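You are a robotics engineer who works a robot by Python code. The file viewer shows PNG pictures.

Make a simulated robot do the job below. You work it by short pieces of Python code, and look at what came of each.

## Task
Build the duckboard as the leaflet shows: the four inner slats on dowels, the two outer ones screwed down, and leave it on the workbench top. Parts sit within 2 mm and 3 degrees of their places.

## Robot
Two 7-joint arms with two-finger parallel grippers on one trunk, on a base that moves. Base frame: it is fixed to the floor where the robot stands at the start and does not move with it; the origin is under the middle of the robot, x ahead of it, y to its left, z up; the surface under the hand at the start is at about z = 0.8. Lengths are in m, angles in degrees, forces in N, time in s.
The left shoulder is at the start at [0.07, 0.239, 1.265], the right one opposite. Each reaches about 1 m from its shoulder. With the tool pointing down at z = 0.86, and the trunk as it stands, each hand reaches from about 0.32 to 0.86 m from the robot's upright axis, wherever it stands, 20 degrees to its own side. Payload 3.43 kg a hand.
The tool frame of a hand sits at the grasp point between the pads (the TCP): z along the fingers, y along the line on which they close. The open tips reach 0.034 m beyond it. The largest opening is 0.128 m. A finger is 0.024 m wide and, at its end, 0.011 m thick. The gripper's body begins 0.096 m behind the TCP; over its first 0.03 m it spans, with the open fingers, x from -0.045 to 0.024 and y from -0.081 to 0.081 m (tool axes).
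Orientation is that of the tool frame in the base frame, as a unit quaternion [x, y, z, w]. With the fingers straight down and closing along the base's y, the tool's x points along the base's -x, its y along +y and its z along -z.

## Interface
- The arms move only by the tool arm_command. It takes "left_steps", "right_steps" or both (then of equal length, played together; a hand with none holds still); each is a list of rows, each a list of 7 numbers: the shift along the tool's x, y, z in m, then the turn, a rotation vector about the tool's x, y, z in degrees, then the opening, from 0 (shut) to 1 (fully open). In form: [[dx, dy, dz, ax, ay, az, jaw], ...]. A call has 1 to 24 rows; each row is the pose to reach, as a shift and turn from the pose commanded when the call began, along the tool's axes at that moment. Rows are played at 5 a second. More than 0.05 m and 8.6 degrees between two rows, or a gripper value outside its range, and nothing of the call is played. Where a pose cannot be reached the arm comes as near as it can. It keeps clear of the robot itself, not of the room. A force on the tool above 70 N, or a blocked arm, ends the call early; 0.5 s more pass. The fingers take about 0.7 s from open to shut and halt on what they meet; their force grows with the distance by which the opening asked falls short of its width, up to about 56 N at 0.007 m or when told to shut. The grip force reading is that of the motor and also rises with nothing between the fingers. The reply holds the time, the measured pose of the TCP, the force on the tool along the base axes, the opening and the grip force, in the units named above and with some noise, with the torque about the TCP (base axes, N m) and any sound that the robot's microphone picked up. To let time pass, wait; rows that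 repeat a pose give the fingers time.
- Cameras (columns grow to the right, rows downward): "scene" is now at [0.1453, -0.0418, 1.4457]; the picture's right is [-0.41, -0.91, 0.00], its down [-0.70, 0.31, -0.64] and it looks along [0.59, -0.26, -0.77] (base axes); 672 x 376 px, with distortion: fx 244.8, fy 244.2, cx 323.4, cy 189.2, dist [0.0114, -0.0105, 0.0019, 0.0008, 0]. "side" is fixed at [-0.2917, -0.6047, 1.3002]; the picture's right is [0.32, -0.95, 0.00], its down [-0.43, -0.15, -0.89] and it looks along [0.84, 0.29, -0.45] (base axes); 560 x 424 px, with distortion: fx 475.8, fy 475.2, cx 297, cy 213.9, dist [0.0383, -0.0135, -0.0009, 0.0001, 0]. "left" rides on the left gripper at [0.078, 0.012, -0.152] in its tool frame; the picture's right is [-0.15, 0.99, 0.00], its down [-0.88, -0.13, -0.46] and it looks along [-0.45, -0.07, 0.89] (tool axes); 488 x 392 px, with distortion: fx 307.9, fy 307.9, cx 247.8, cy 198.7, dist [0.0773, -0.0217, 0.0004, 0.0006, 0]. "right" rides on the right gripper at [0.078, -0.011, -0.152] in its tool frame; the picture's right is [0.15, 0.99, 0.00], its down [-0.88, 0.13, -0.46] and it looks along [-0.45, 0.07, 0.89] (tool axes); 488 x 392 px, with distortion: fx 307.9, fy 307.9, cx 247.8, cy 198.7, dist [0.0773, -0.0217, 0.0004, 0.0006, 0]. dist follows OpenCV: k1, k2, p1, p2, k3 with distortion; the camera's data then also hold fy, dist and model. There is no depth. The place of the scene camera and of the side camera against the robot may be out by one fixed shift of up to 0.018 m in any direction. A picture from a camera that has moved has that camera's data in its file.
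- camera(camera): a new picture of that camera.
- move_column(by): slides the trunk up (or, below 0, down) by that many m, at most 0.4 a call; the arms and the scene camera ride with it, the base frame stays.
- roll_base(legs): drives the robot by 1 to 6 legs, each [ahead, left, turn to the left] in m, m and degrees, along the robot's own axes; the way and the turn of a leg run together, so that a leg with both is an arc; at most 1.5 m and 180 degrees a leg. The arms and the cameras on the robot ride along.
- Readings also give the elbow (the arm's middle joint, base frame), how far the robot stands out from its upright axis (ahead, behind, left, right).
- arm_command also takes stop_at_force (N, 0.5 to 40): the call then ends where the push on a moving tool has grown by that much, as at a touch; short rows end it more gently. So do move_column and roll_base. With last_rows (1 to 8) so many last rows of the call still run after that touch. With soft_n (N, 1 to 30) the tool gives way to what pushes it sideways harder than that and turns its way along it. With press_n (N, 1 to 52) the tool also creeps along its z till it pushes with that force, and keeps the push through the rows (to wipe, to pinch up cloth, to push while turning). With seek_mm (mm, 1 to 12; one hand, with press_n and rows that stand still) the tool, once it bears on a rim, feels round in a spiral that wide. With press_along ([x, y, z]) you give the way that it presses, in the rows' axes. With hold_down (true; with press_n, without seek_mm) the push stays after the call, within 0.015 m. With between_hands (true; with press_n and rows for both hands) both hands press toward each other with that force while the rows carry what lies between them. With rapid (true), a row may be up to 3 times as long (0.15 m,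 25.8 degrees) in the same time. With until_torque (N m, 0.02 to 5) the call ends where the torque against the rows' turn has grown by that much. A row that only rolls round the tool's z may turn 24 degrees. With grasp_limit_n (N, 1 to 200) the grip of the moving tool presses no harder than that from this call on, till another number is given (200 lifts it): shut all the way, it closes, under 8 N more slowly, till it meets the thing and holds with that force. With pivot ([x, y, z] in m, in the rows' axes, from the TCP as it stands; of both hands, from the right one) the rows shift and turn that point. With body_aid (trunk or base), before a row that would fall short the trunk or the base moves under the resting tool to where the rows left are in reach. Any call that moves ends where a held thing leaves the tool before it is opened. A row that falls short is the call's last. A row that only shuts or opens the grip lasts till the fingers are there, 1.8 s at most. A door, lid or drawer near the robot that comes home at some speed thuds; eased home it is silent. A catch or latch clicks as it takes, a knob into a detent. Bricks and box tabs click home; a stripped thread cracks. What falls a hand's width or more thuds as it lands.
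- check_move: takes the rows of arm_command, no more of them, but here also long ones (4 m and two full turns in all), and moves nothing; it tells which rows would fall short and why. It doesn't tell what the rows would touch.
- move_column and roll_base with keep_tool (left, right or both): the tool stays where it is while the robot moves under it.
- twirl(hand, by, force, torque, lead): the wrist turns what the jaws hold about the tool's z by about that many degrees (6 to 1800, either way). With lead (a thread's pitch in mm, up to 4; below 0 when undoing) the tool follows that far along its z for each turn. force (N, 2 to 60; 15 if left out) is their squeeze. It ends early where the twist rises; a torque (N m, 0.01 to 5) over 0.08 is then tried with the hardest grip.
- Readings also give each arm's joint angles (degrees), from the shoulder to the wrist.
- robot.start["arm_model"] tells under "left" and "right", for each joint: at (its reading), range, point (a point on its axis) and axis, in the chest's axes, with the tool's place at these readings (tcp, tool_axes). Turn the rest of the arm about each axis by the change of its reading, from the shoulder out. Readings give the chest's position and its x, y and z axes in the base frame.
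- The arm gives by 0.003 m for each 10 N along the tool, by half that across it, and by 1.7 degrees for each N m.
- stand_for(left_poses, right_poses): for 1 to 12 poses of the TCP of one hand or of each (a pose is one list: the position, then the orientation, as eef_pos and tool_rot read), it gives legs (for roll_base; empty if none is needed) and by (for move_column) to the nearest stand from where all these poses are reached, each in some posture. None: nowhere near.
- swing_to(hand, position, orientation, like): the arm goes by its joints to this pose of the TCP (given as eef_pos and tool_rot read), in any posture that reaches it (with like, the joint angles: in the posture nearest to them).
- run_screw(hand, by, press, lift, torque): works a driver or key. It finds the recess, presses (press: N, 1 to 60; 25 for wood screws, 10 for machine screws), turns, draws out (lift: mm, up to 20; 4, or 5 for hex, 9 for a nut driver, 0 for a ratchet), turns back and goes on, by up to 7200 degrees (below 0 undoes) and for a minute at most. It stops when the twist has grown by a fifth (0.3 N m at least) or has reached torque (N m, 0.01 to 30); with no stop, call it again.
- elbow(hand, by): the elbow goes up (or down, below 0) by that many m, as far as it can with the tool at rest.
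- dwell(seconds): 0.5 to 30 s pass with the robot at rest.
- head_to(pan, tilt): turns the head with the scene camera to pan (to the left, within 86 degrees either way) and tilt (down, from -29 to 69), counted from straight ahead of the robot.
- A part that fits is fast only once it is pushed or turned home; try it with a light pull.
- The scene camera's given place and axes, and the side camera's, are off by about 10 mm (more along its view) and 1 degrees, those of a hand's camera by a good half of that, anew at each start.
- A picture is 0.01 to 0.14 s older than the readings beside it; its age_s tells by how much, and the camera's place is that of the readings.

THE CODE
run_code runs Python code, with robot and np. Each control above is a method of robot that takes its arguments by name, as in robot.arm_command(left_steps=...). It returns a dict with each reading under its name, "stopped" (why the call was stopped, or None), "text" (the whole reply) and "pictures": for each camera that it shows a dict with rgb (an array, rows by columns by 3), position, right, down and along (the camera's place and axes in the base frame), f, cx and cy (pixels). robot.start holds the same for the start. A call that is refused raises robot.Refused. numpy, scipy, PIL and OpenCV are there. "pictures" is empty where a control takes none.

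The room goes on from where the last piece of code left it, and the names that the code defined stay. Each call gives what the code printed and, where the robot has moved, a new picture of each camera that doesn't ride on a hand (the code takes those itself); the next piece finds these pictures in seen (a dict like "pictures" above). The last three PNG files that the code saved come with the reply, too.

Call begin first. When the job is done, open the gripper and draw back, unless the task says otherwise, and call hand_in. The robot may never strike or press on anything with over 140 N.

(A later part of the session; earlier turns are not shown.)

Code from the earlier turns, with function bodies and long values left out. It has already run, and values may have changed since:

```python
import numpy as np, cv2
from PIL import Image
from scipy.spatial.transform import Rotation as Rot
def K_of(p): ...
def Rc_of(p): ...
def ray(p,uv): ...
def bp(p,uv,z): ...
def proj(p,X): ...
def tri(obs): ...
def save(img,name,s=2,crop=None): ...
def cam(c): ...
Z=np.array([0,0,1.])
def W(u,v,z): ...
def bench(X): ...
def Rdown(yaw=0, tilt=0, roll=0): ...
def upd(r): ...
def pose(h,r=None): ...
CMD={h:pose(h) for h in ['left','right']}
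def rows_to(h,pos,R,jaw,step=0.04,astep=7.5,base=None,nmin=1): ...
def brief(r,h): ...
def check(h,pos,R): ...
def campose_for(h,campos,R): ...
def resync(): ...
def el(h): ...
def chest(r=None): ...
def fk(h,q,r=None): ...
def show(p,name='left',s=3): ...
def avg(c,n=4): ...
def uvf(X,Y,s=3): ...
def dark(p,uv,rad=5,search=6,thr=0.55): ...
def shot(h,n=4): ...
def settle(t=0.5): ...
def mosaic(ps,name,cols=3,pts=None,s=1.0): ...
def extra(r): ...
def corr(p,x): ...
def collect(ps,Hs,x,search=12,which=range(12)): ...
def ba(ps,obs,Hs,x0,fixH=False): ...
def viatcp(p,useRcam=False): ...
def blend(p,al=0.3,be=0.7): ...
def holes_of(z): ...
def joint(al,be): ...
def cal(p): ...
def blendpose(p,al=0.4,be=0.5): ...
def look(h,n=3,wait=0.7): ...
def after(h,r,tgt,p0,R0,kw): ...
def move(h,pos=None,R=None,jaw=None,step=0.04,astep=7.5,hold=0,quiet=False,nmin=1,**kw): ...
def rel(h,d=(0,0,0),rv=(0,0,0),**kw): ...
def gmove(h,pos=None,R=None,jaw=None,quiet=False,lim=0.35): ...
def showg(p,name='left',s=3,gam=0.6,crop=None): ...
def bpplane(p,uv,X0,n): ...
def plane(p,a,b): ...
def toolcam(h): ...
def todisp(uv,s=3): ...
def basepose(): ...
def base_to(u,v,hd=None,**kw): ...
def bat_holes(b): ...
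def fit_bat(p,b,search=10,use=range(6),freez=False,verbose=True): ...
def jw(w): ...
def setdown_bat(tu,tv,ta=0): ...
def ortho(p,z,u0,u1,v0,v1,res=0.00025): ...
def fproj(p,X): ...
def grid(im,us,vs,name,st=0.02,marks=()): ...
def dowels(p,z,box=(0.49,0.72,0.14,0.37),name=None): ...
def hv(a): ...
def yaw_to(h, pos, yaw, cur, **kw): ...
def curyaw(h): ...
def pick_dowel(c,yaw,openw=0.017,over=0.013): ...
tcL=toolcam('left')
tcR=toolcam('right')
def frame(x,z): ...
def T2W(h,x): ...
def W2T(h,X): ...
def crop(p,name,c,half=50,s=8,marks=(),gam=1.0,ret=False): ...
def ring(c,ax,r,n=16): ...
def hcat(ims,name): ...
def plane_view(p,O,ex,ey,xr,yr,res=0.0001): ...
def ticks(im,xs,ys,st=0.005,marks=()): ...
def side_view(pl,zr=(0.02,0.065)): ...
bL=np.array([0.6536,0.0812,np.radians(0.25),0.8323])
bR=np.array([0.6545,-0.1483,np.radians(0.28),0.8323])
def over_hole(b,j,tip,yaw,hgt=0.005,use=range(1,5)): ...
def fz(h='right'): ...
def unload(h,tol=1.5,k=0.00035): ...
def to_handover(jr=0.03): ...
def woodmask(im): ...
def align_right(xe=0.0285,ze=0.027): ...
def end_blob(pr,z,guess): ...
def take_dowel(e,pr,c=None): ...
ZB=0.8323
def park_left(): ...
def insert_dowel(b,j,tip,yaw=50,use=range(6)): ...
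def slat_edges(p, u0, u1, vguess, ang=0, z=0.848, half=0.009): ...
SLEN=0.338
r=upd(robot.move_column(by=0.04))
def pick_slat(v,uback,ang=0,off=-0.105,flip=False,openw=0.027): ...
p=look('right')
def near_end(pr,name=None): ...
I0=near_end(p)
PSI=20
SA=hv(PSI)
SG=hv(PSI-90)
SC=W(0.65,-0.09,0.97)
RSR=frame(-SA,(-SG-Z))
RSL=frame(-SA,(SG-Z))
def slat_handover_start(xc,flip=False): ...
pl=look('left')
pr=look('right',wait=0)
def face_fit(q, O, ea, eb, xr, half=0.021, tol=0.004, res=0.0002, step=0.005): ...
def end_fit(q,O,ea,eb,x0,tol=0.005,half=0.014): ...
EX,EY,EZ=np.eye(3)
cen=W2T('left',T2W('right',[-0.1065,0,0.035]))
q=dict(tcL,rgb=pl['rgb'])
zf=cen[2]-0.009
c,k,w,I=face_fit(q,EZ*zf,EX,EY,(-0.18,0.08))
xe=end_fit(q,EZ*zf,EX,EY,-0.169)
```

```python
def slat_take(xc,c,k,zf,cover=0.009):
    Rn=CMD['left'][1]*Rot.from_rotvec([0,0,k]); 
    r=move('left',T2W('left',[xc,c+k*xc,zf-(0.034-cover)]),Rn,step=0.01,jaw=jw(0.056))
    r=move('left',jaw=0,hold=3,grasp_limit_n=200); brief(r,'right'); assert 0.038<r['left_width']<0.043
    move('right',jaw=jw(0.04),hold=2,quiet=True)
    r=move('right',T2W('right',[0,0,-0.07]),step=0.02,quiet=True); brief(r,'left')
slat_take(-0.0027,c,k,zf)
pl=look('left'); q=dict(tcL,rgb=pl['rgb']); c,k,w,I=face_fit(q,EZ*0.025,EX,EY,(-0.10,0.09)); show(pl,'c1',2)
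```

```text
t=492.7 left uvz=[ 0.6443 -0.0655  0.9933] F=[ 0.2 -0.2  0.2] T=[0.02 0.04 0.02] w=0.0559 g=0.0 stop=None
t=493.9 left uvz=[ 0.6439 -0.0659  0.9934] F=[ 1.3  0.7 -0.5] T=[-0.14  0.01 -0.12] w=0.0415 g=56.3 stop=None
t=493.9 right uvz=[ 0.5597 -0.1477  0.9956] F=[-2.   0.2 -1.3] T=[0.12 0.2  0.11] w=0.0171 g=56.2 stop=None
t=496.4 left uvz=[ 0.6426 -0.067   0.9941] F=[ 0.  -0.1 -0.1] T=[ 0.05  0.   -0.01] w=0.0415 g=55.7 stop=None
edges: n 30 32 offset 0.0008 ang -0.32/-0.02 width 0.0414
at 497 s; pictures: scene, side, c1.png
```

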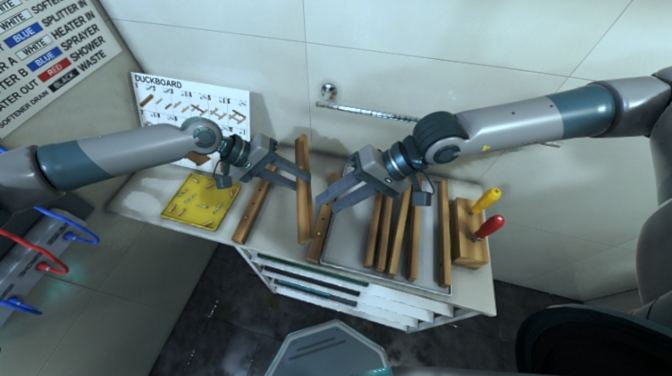

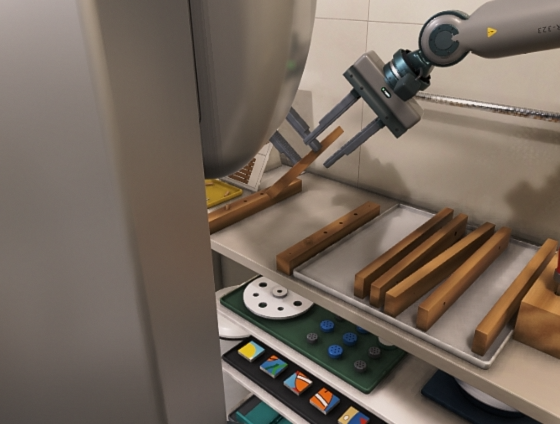

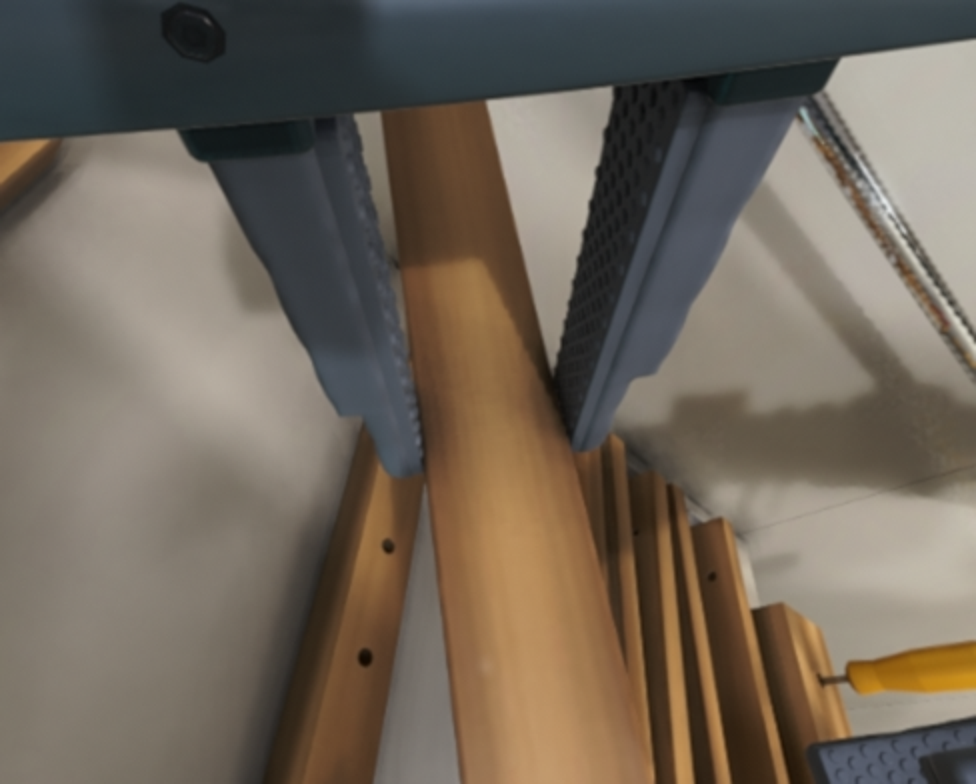

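```python
def tilted(g,ang): return np.sin(np.radians(ang))*g-np.cos(np.radians(ang))*Z
VC=W(0.63,-0.05,0.99)
RVL=frame(-SA,tilted(SG,85)); RVR=frame(-SA,tilted(-SG,60))
def view_underside(d=0.136,xo=-0.035):
    assert gmove('right',VC-RVR.apply([xo,0,d]),RVR,jaw=1)
    assert gmove('left',VC-RVL.apply([0,0,0.043]),RVL)
view_underside()
look('left',n=1); pr=look('right',4,wait=0); show(pr,'c1',3)
```

```text
t=498.3 right uvz=[ 0.638  -0.1723  1.0566] F=[-0.4 -0.1  0.7] T=[ 0.    0.01 -0.02] w=0.1275 g=0.1 stop=None
  elbow [ 0.6907 -0.6881  1.2812] [71.8, 63.6, -98.8, 123.1, -66.0, 20.7, -142.0]
t=500.8 left uvz=[ 0.6156 -0.0096  0.9951] F=[-0.2 -0.2 -0.6] T=[ 0.08 -0.03  0.01] w=0.0415 g=56.3 stop=None
  elbow [0.2036 0.2559 1.0875] [42.0, 33.8, -63.9, 82.9, 142.5, -57.0, -7.7]
at 502 s; pictures: scene, side, c1.png
```

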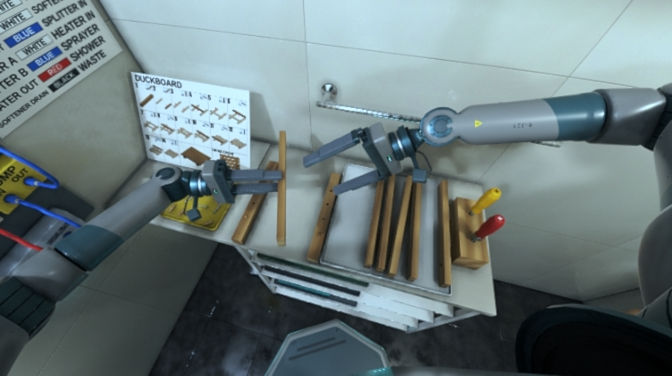

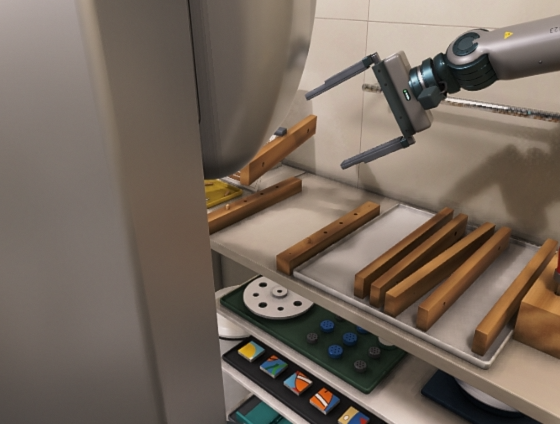

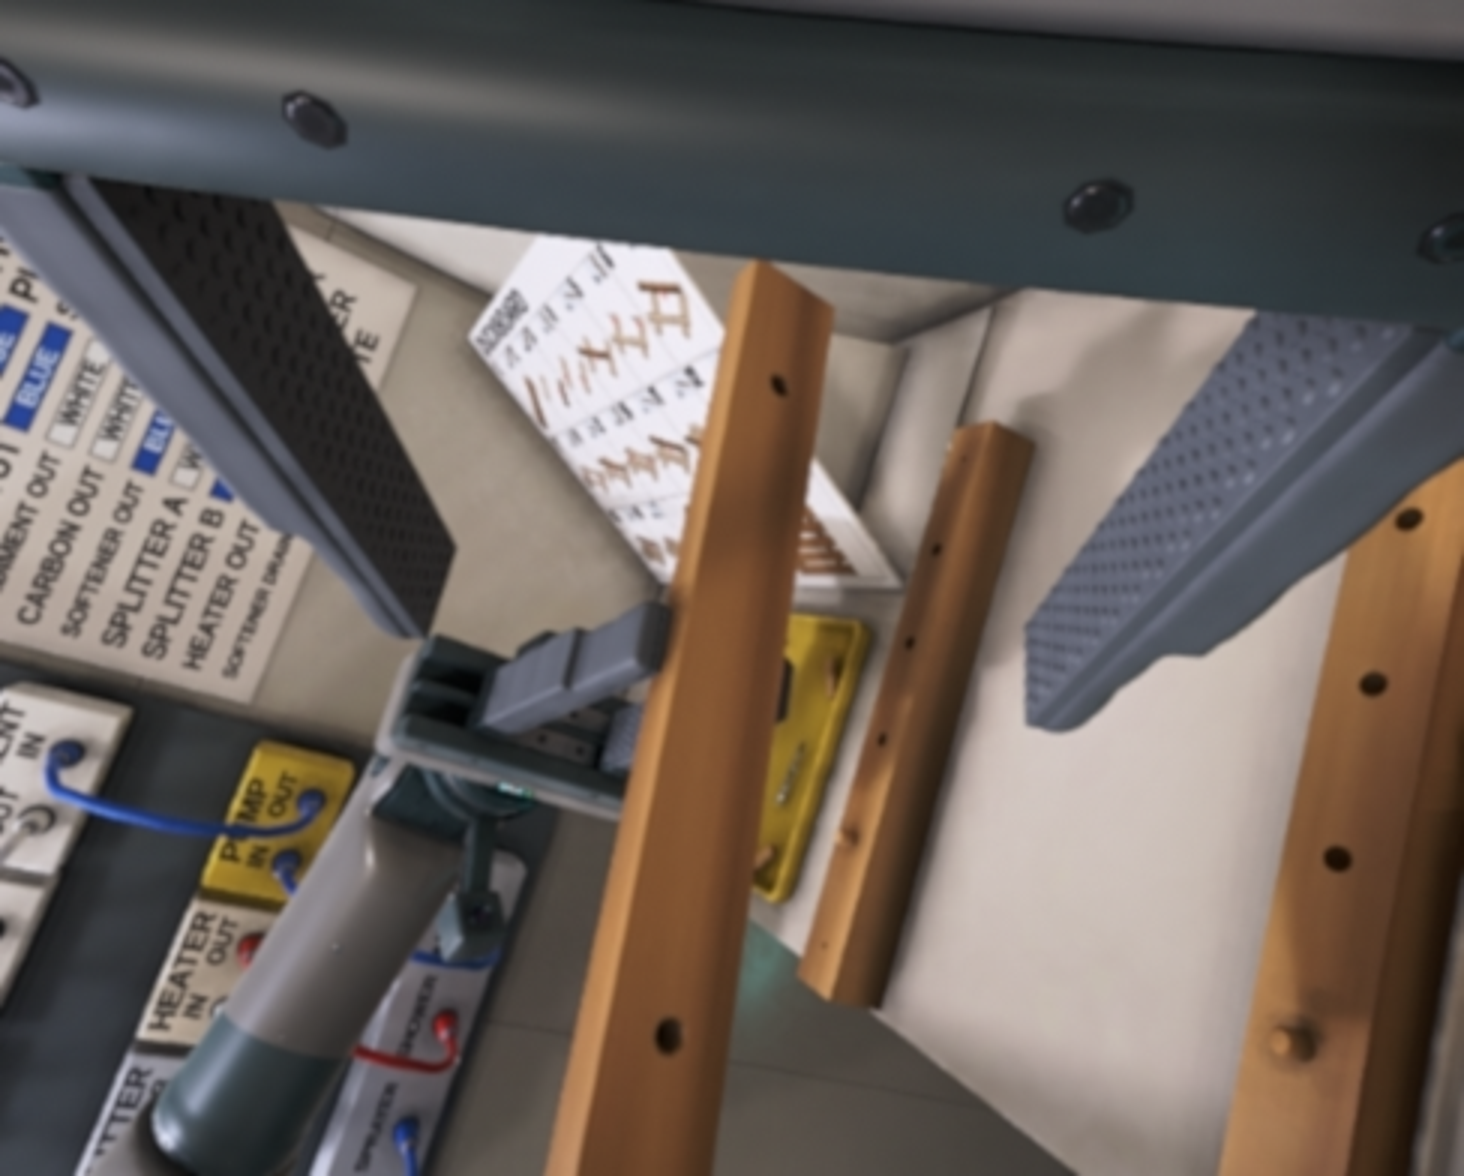

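```python
def in_left(pr,lp):
    t,R=lp; q=dict(pr); q['position']=R.inv().apply(pr['position']-t)
    for k in ('right','down','along'): q[k]=R.inv().apply(pr[k])
    return q
def underside(views,rad=0.004,thr=0.4):
    Q=[]
    for xo,d,ang in views:
        Rv=frame(-SA,tilted(-SG,ang)); gmove('right',VC-Rv.apply([xo,0,d]),Rv,quiet=True)
        rel('left',(0,0,0.002*(-1)**len(Q)),quiet=True)
        look('left',n=1); pr=look('right',3,wait=0); Q.append(in_left(pr,CMD['left']))
    res=[]
    for x in (-0.1145,0.1145):
        X=np.array([x,0,0.043]); obs=[]
        for q in Q:
            d=dark(q,proj(q,X),rad*308/np.linalg.norm(X-q['position']),7,thr)
            if d is not None: obs.append((q,d)); print('   ',bpplane(q,d,X,EZ))
        res.append((np.mean([bpplane(q,d,X,EZ) for q,d in obs],0),tri(obs) if len(obs)>2 else None))
        print(res[-1])
    return res,Q
res,Q=underside([(-0.035,0.136,60),(-0.01,0.136,70),(-0.05,0.15,75),(0.02,0.10,70),(-0.08,0.10,70),(0.05,0.16,70)])
ims=[]
for q in (Q[1],Q[3],Q[5]):
    im,xs,ys=plane_view(q,EZ*0.043,EX,EY,(-0.18,0.18),(-0.03,0.03),0.00025); ims.append(np.array(ticks(im,xs,ys,0.01)))
Image.fromarray(np.vstack(ims)).save('c1.png')
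```

```text
[-0.1125 -0.0001  0.043 ]
    [-0.1139  0.0013  0.043 ]
    [-0.1158  0.0012  0.043 ]
    [-0.1134  0.0022  0.043 ]
    [-0.1143  0.0012  0.043 ]
(array([-0.114 ,  0.0012,  0.043 ]), (array([-0.1154,  0.002 ,  0.0411]), [0.001, 0.0001, 0.0016, 0.0011, 0.0002]))
    [ 0.1158 -0.0043  0.043 ]
    [ 0.1144 -0.0028  0.043 ]
    [ 0.114  -0.0027  0.043 ]
    [ 0.1148 -0.003   0.043 ]
(array([ 0.1148, -0.0032,  0.043 ]), (array([ 0.1147, -0.002 ,  0.0403]), [0.0013, 0.0003, 0.0008, 0.0004]))
at 516 s; pictures: scene, side, c1.png
```

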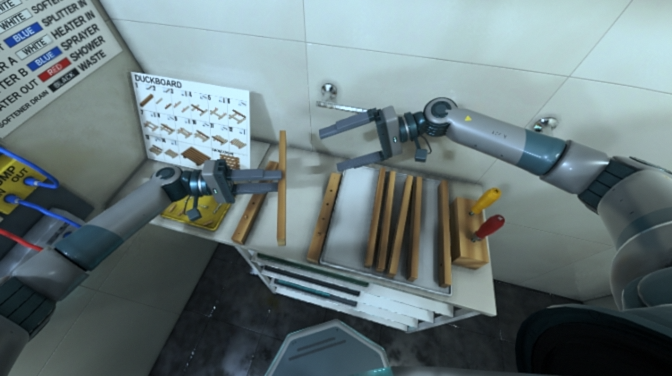

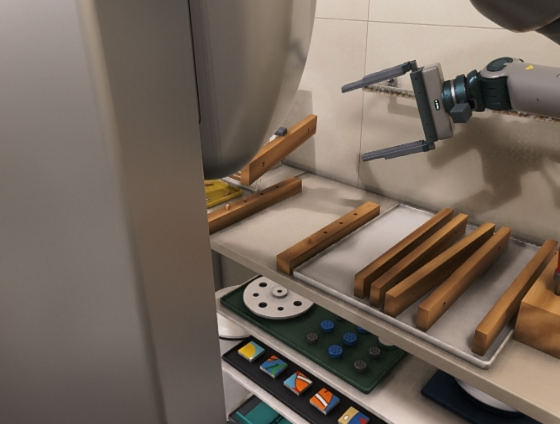

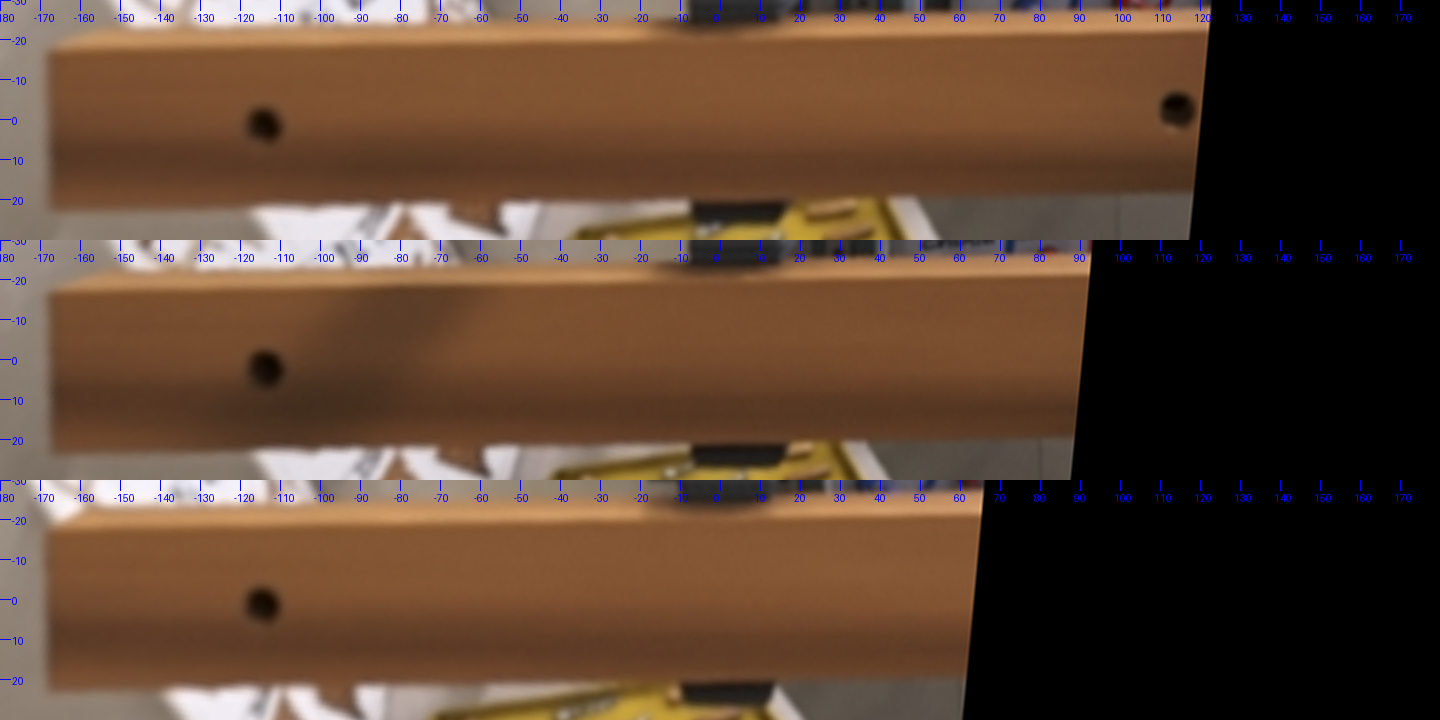

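```python
pl=look('left'); q=dict(tcL,rgb=pl['rgb']); c,k,w,I=face_fit(q,EZ*0.025,EX,EY,(-0.10,0.09))
gmove('right',W(0.62,-0.33,1.0),Rdown(30,0,0),quiet=True)
gmove('left',W(0.63,-0.03,1.0),Rdown(PSI,0),quiet=True)
yaw_to('left',W(0.585,-0.034,1.0),-90,curyaw('left'))
pl=look('left',4); q=dict(tcL,rgb=pl['rgb']); c,k,w,I=face_fit(q,EZ*0.025,EX,EY,(-0.10,0.09))
b1=fit_bat(pl,bL,5,(0,2,3,4,5)); b2=fit_bat(pl,bR,5,(0,2,3,4,5)); show(pl,'c1',3)
```

```text
edges: n 25 37 offset 0.0008 ang -0.21/-0.00 width 0.0411
t=530.2 left uvz=[ 0.5848 -0.0334  0.9992] F=[-0.1  0.2 -2. ] T=[ 0.02 -0.02  0.02] w=0.0415 g=56.1 stop=None
  elbow [0.4132 0.2283 1.3711] [93.2, 15.2, -113.8, 108.3, 85.2, -67.1, -26.7]
edges: n 28 22 offset 0.0008 ang -0.03/-0.07 width 0.0414
too few holes []
bat u 0.6536 v -0.1496 ang 0.47 z 0.8323 [3, 4, 5] [0.13 0.07 0.17]
at 531 s; pictures: scene, side, c1.png
```

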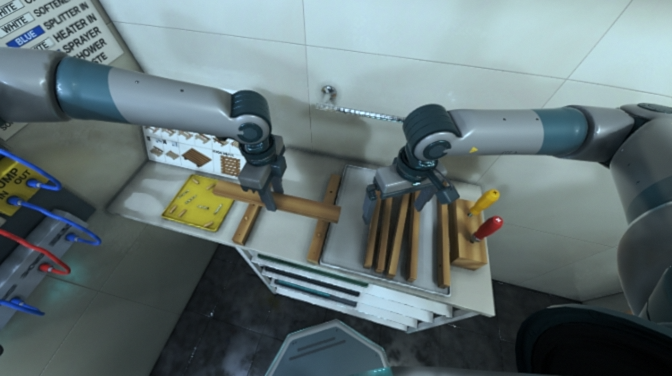

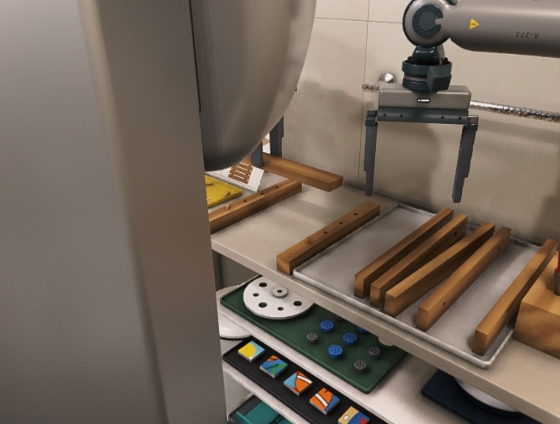

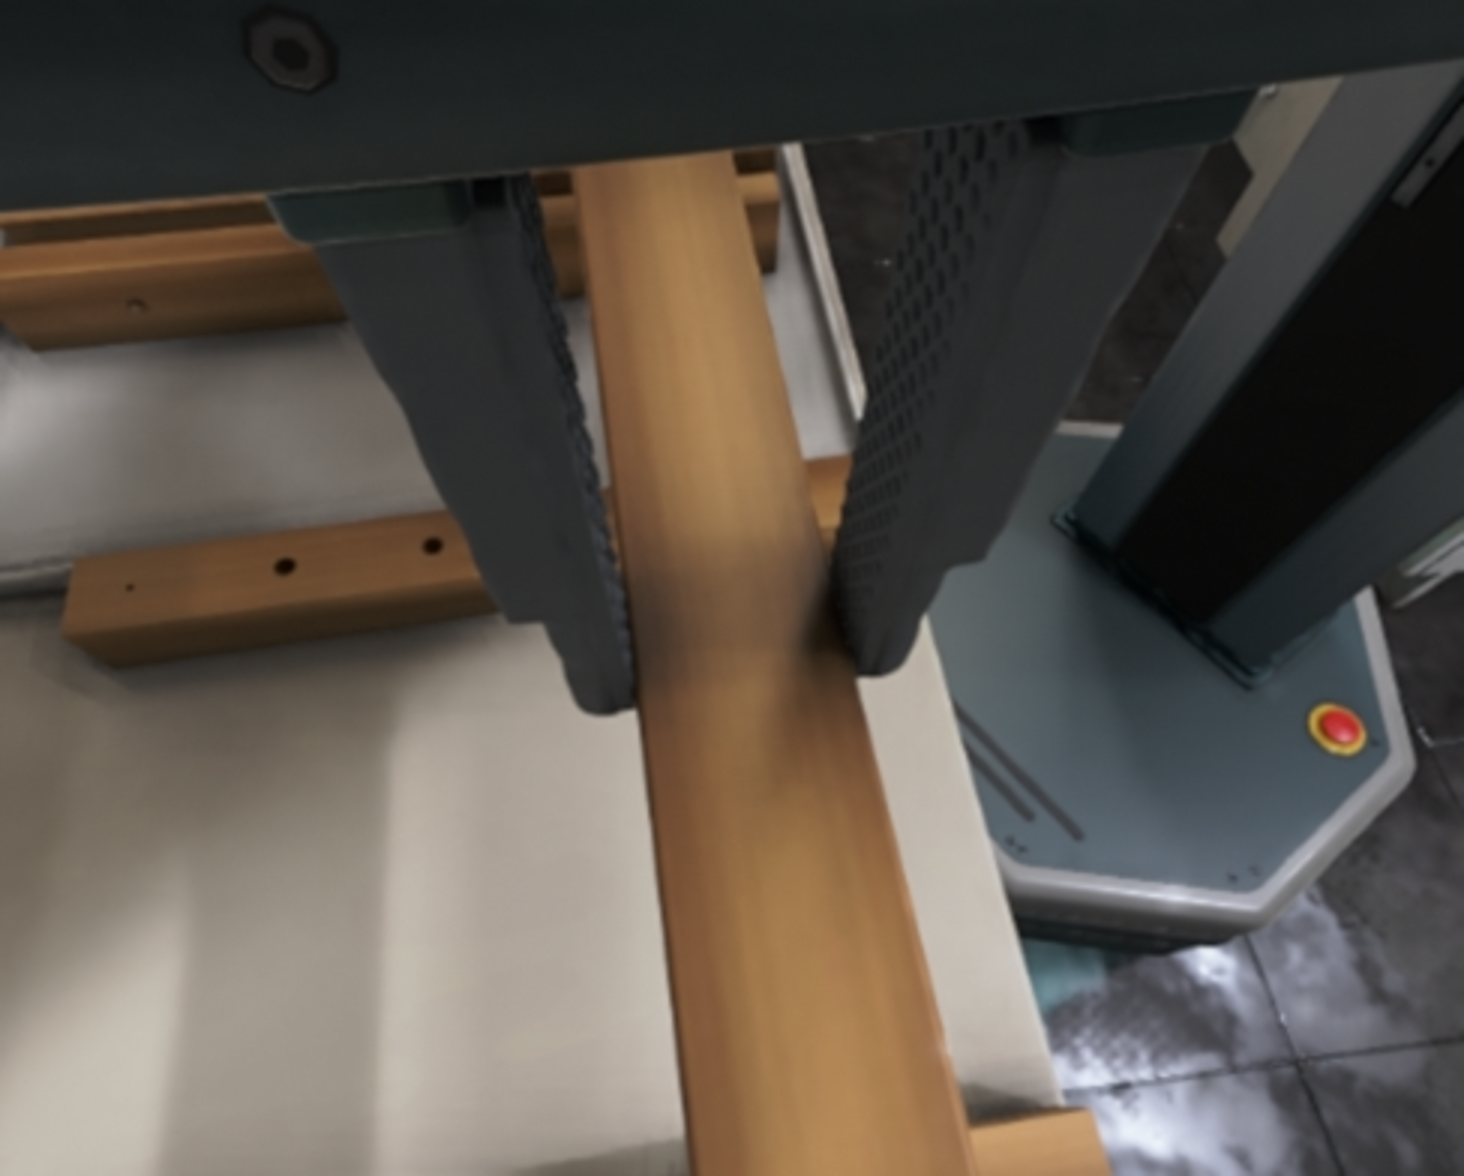

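```python
HS=0.1146
def slat_target(j,bl,br):
    a=bat_holes(bl)[j]; b_=bat_holes(br)[j]; d=bench(b_-a); return (a+b_)/2,np.degrees(np.arctan2(d[1],d[0])),np.linalg.norm(d)
def hover(j,sc,gap=0.004,pro=0.010,k=0):
    m,yaw,sp=slat_target(j,bL,bR); R=Rdown(yaw,0)*Rot.from_rotvec([0,0,-k]); print('target',bench(m),yaw,sp)
    gmove('left',m+Z*(pro+0.03)-R.apply(sc),R,quiet=True); look('left',n=1)
    move('left',m+Z*(pro+gap)-R.apply(sc),R,step=0.01,quiet=True)
def check_end(j,ztop,use,name='c1'):
    pr=look('right',4); b=fit_bat(pr,bR,4,use); h=bat_holes(b)[j]; ea=hv(np.degrees(b[2])-90); eb=hv(np.degrees(b[2]))
    O=h.copy(); O[2]=ztop
    c,k,w,I=face_fit(pr,O,ea,eb,(-0.075,0.053),step=0.004); xe=end_fit(pr,O,ea,eb,0.0545)
    print('slat against the hole: du %.4f, outward %.4f, ang %.2f'%(c,xe-0.0545,np.degrees(k)))
    hcat([I,Image.fromarray(pr['rgb'][::-1,::-1]).resize((976,784),Image.BICUBIC)],name)
    return c,xe-0.0545,k,w
SCL=np.array([0.0,0.0008,0.042])
hover(1,SCL)
gmove('right',W(0.64,-0.215,0.95),Rdown(0,-8),jaw=0)
pl=look('left'); ztop=bench(T2W('left',[0,0,0.0245]))[2]; print(ztop,bench(T2W('left',SCL+[-HS,0,0])),bench(T2W('left',SCL+[HS,0,0])))
o=check_end(1,ztop,(0,2,3,4,5))
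```

```text
target [ 0.5737 -0.0339  0.8323] -89.77530443422327 0.22954382296691578
t=535.4 right uvz=[ 0.6403 -0.2157  0.9492] F=[ 0.  -0.2  1. ] T=[-0.03 -0.04 -0.03] w=0.0000 g=41.1 stop=None
  elbow [ 0.7099 -0.5528  1.1802] [56.3, 41.7, -75.0, 117.1, -107.9, 91.9, -78.3]
0.8625939477102679 [ 0.5744 -0.1488  0.8455] [0.5727 0.0804 0.8447]
bat u 0.6533 v -0.1494 ang 0.30 z 0.8323 [0, 2, 3, 4] [0.3  0.04 0.12 0.42]
edges: n 26 31 offset 0.0005 ang -0.26/0.21 width 0.0417
slat against the hole: du 0.0005, outward -0.0001, ang -0.03
at 537 s; pictures: scene, side, c1.png
```

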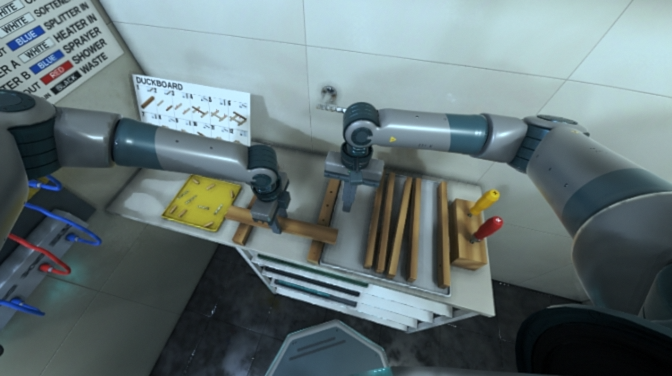

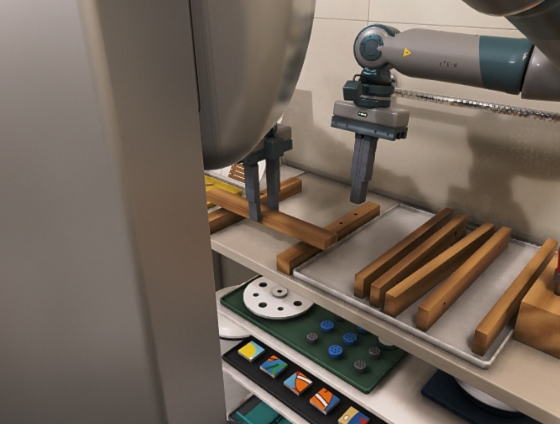

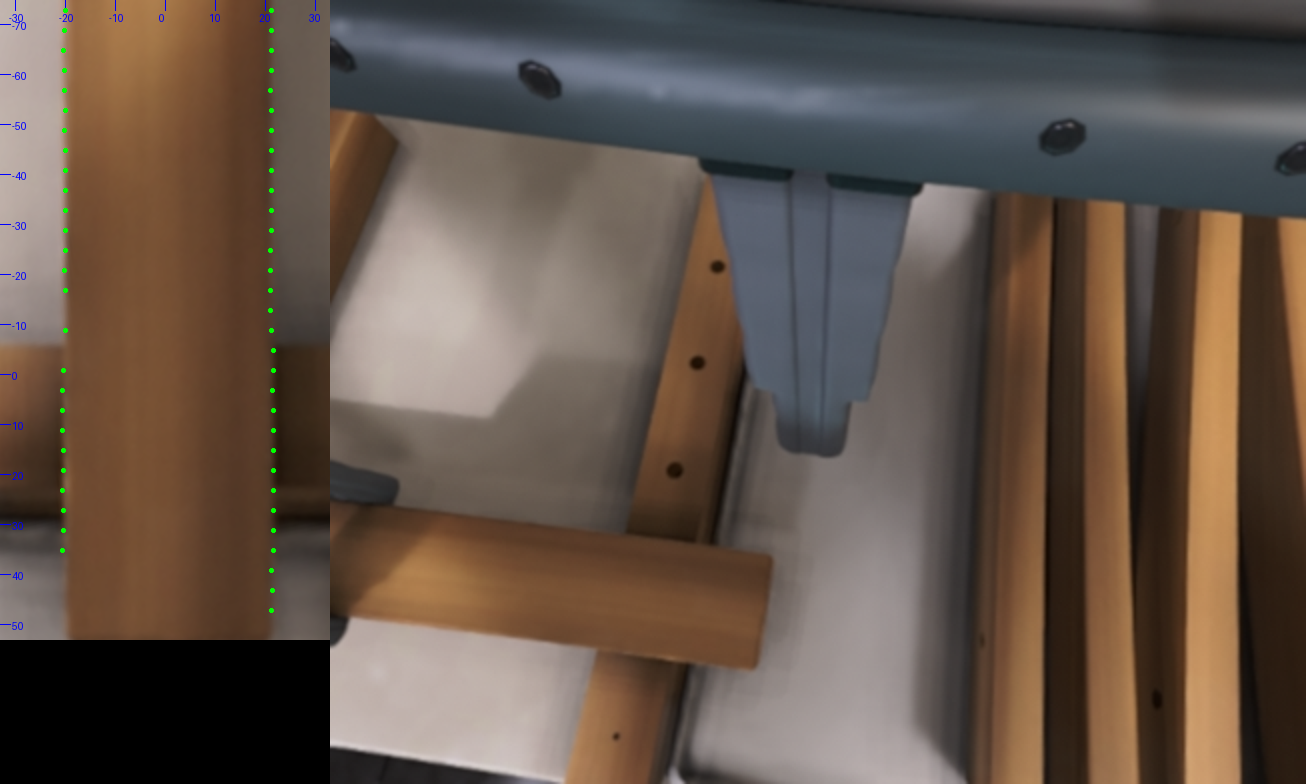

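```python
rel('left',(-0.0003,0,0),quiet=True)
r=rel('left',(0,0,-0.012),step=0.0007,stop_at_force=5)
def slat_state(sc):
    t,R=pose('left'); print('underside above batten: right %.4f left %.4f'%(bench(t+R.apply(sc+[-HS,0,0]))[2]-ZB,bench(t+R.apply(sc+[HS,0,0]))[2]-ZB),fz('left'))
slat_state(SCL)
for i in range(3):
    rel('left',(0,0,-0.0015),quiet=True,hold=2); slat_state(SCL)
```

```text
t=540.7 left uvz=[ 0.5724 -0.0333  0.8823] F=[-0.7  0.6 -2.5] T=[-0.09  0.05 -0.06] w=0.0415 g=55.4 stop=stopped in row 14 (left hand): the force on the tool changed by as much as was asked; the commanded pose now lies on the row's line, as far along as the tool got
underside above batten: right 0.0091 left 0.0069 (array([-0.9,  0.3, -2.5]), array([-0.1 ,  0.01, -0.06]))
underside above batten: right 0.0091 left 0.0069 (array([-0.5,  0.7,  2. ]), array([-0.04,  0.07, -0.03]))
underside above batten: right 0.0086 left 0.0072 (array([-1.8,  2.1,  4.7]), array([-0.07,  0.09, -0.04]))
underside above batten: right 0.0078 left 0.0064 (array([-1.3,  2.2,  8.9]), array([-0.04,  0.16, -0.01]))
at 543 s; pictures: scene, side
```

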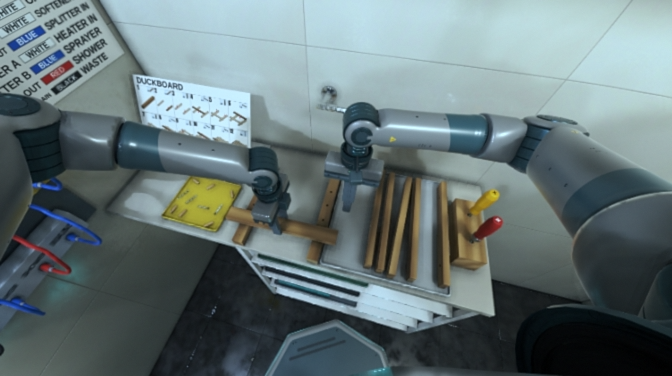

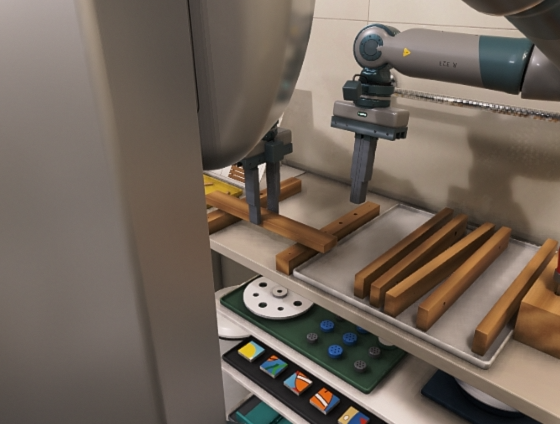

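```python
for f in (20,35):
    r=move('left',hold=7,press_n=f,quiet=True); slat_state(SCL); print(r['stopped'],r['left_width'])
unload('left')
pl=look('left'); q=dict(tcL,rgb=pl['rgb']); c,k,w,I=face_fit(q,EZ*0.025,EX,EY,(-0.10,0.09))
o=check_end(1,bench(T2W('left',[0,0,0.0245]))[2],(0,2,3,4,5))
save(cam('side'),'c2',5,(200,170,400,290))
```

```text
underside above batten: right 0.0053 left 0.0037 (array([-3.7,  1.7, 15.9]), array([-0.08,  0.24,  0.01]))
None 0.0415
underside above batten: right 0.0030 left 0.0018 (array([-7.8,  3.4, 32.9]), array([0.03, 0.26, 0.05]))
None 0.041
unloaded (array([ 0.6,  0.3, -0.6]), array([ 0.05,  0.05, -0.03])) [ 0.5725 -0.0333  0.8767]
edges: n 32 23 offset 0.0006 ang 0.27/-0.63 width 0.0411
bat u 0.6534 v -0.1485 ang -0.01 z 0.8323 [0, 2, 3, 4] [0.11 0.1  0.1  0.06]
edges: n 22 26 offset 0.0003 ang -0.04/0.58 width 0.0419
slat against the hole: du 0.0003, outward 0.0016, ang 0.27
at 551 s; pictures: scene, side, c1.png, c2.png
```

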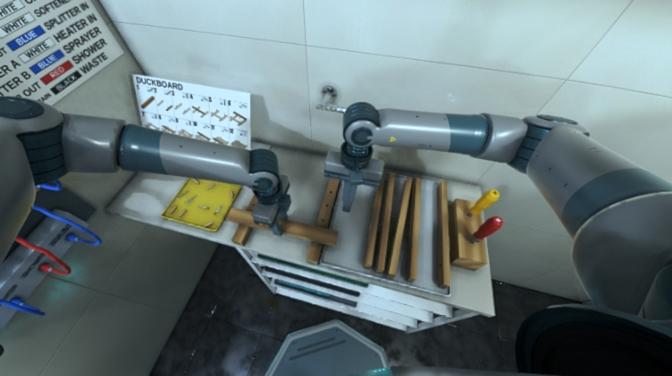

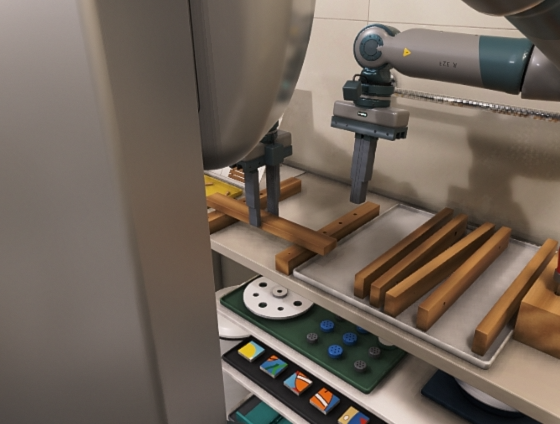

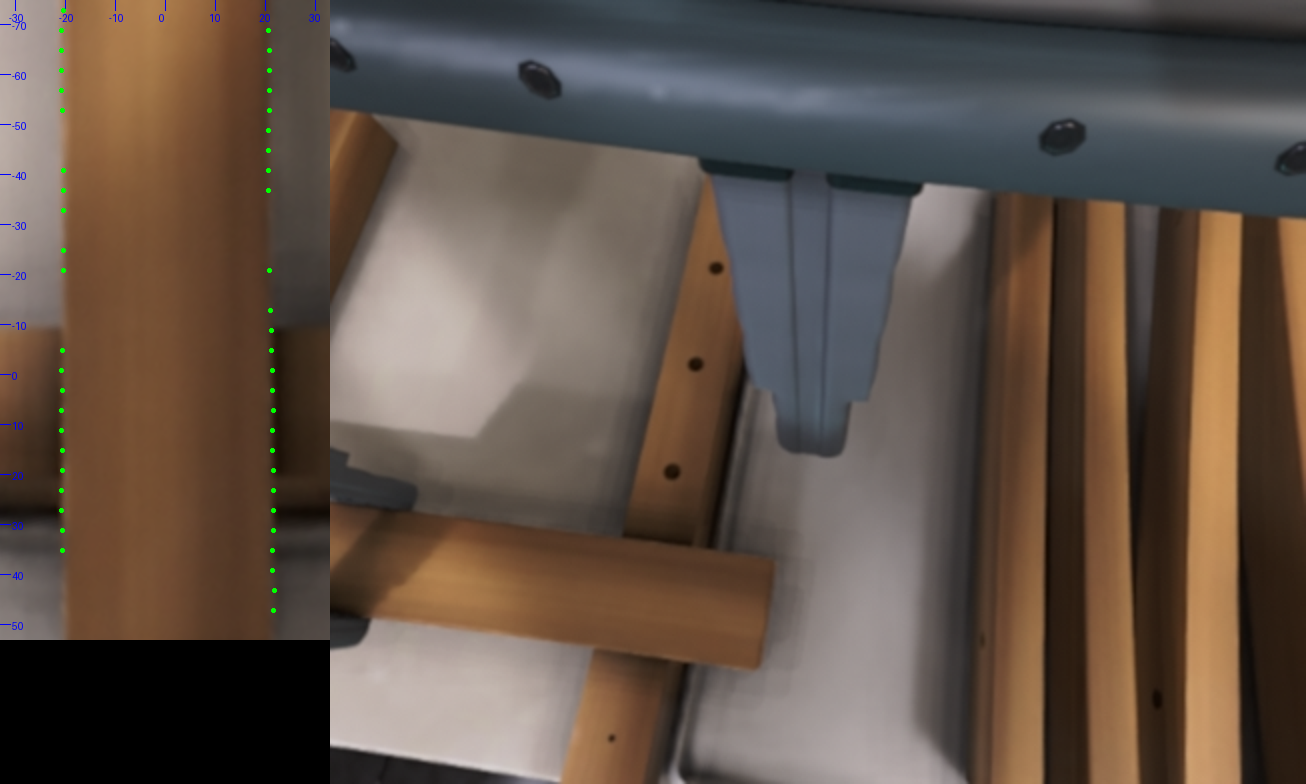

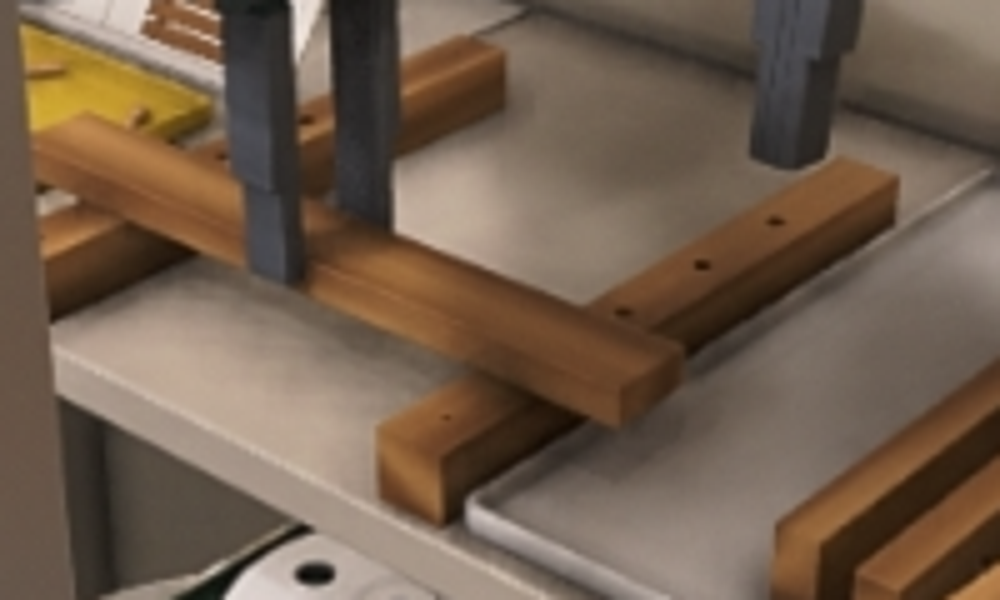

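```python
def press_at(h,X,R,forces=(30,48),z0=0.03):
    X=np.array(X); X[2]=ZB+0.034+z0
    if np.linalg.norm(CMD[h][0][:2]-X[:2])>0.01: 
        assert gmove(h,X+Z*0.02,R,jaw=0,quiet=True)
    move(h,X,R,jaw=0,quiet=True,hold=1)
    r=rel(h,(0,0,-0.016),step=0.0012,stop_at_force=3,quiet=True); out=[round(bench(CMD[h][0])[2]-0.034-ZB,4)]
    for f in forces:
        r=move(h,hold=7,press_n=f,quiet=True); out.append(round(bench(pose(h)[0])[2]-0.034-ZB,4))
        ex=extra(r)
        if 'joints allow' not in ex.split('|')[0] : print(ex)
    F=fz(h); unload(h); out.append(round(bench(CMD[h][0])[2]-0.034-ZB,4)); print(h,'top above batten',out,F)
    rel(h,(0,0,0.03),step=0.015,quiet=True)
move('left',jaw=jw(0.05),hold=2,quiet=True); rel('left',(0,0,0.035),step=0.015,quiet=True)
move('left',jaw=0,hold=1,quiet=True)
press_at('left',bat_holes(bL)[1],Rdown(-30,0))
gmove('left',W(0.58,0.17,0.95),Rdown(0,0),quiet=True)
press_at('right',bat_holes(bR)[1],Rdown(30,0))
gmove('right',W(0.63,-0.035,1.02),Rdown(0,-5),jaw=1,quiet=True) if gmove('left',W(0.58,0.29,0.97),Rdown(20,0),quiet=True) else None
p=look('right',4); show(p,'c1',3); b1=fit_bat(p,bL,5,(0,2,3,4,5)); b2=fit_bat(p,bR,5,(0,2,3,4,5))
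```

```text
unloaded (array([ 0.9, -0.4,  0.1]), array([ 0.02, -0.03,  0.  ])) [0.5725 0.0793 0.8855]
left top above batten [np.float64(0.018), np.float64(0.0174), np.float64(0.0174), np.float64(0.0192)] (array([-10.5,   0.4,  47.9]), array([-0.08,  0.38, -0.03]))
unloaded (array([-0.4,  0.7, -0.3]), array([0.04, 0.02, 0.  ])) [ 0.5752 -0.1495  0.8844]
right top above batten [np.float64(0.0193), np.float64(0.0174), np.float64(0.0174), np.float64(0.0181)] (array([-1.2, -9.5, 47.3]), array([-0.23,  0.19, -0.01]))
bat u 0.6514 v 0.0819 ang 0.07 z 0.8323 [0, 2, 3, 4] [0.2  0.03 0.11 0.14]
bat u 0.6525 v -0.1479 ang 0.33 z 0.8323 [0, 2, 4] [0.14 0.05 0.36]
at 592 s; pictures: scene, side, c1.png
```

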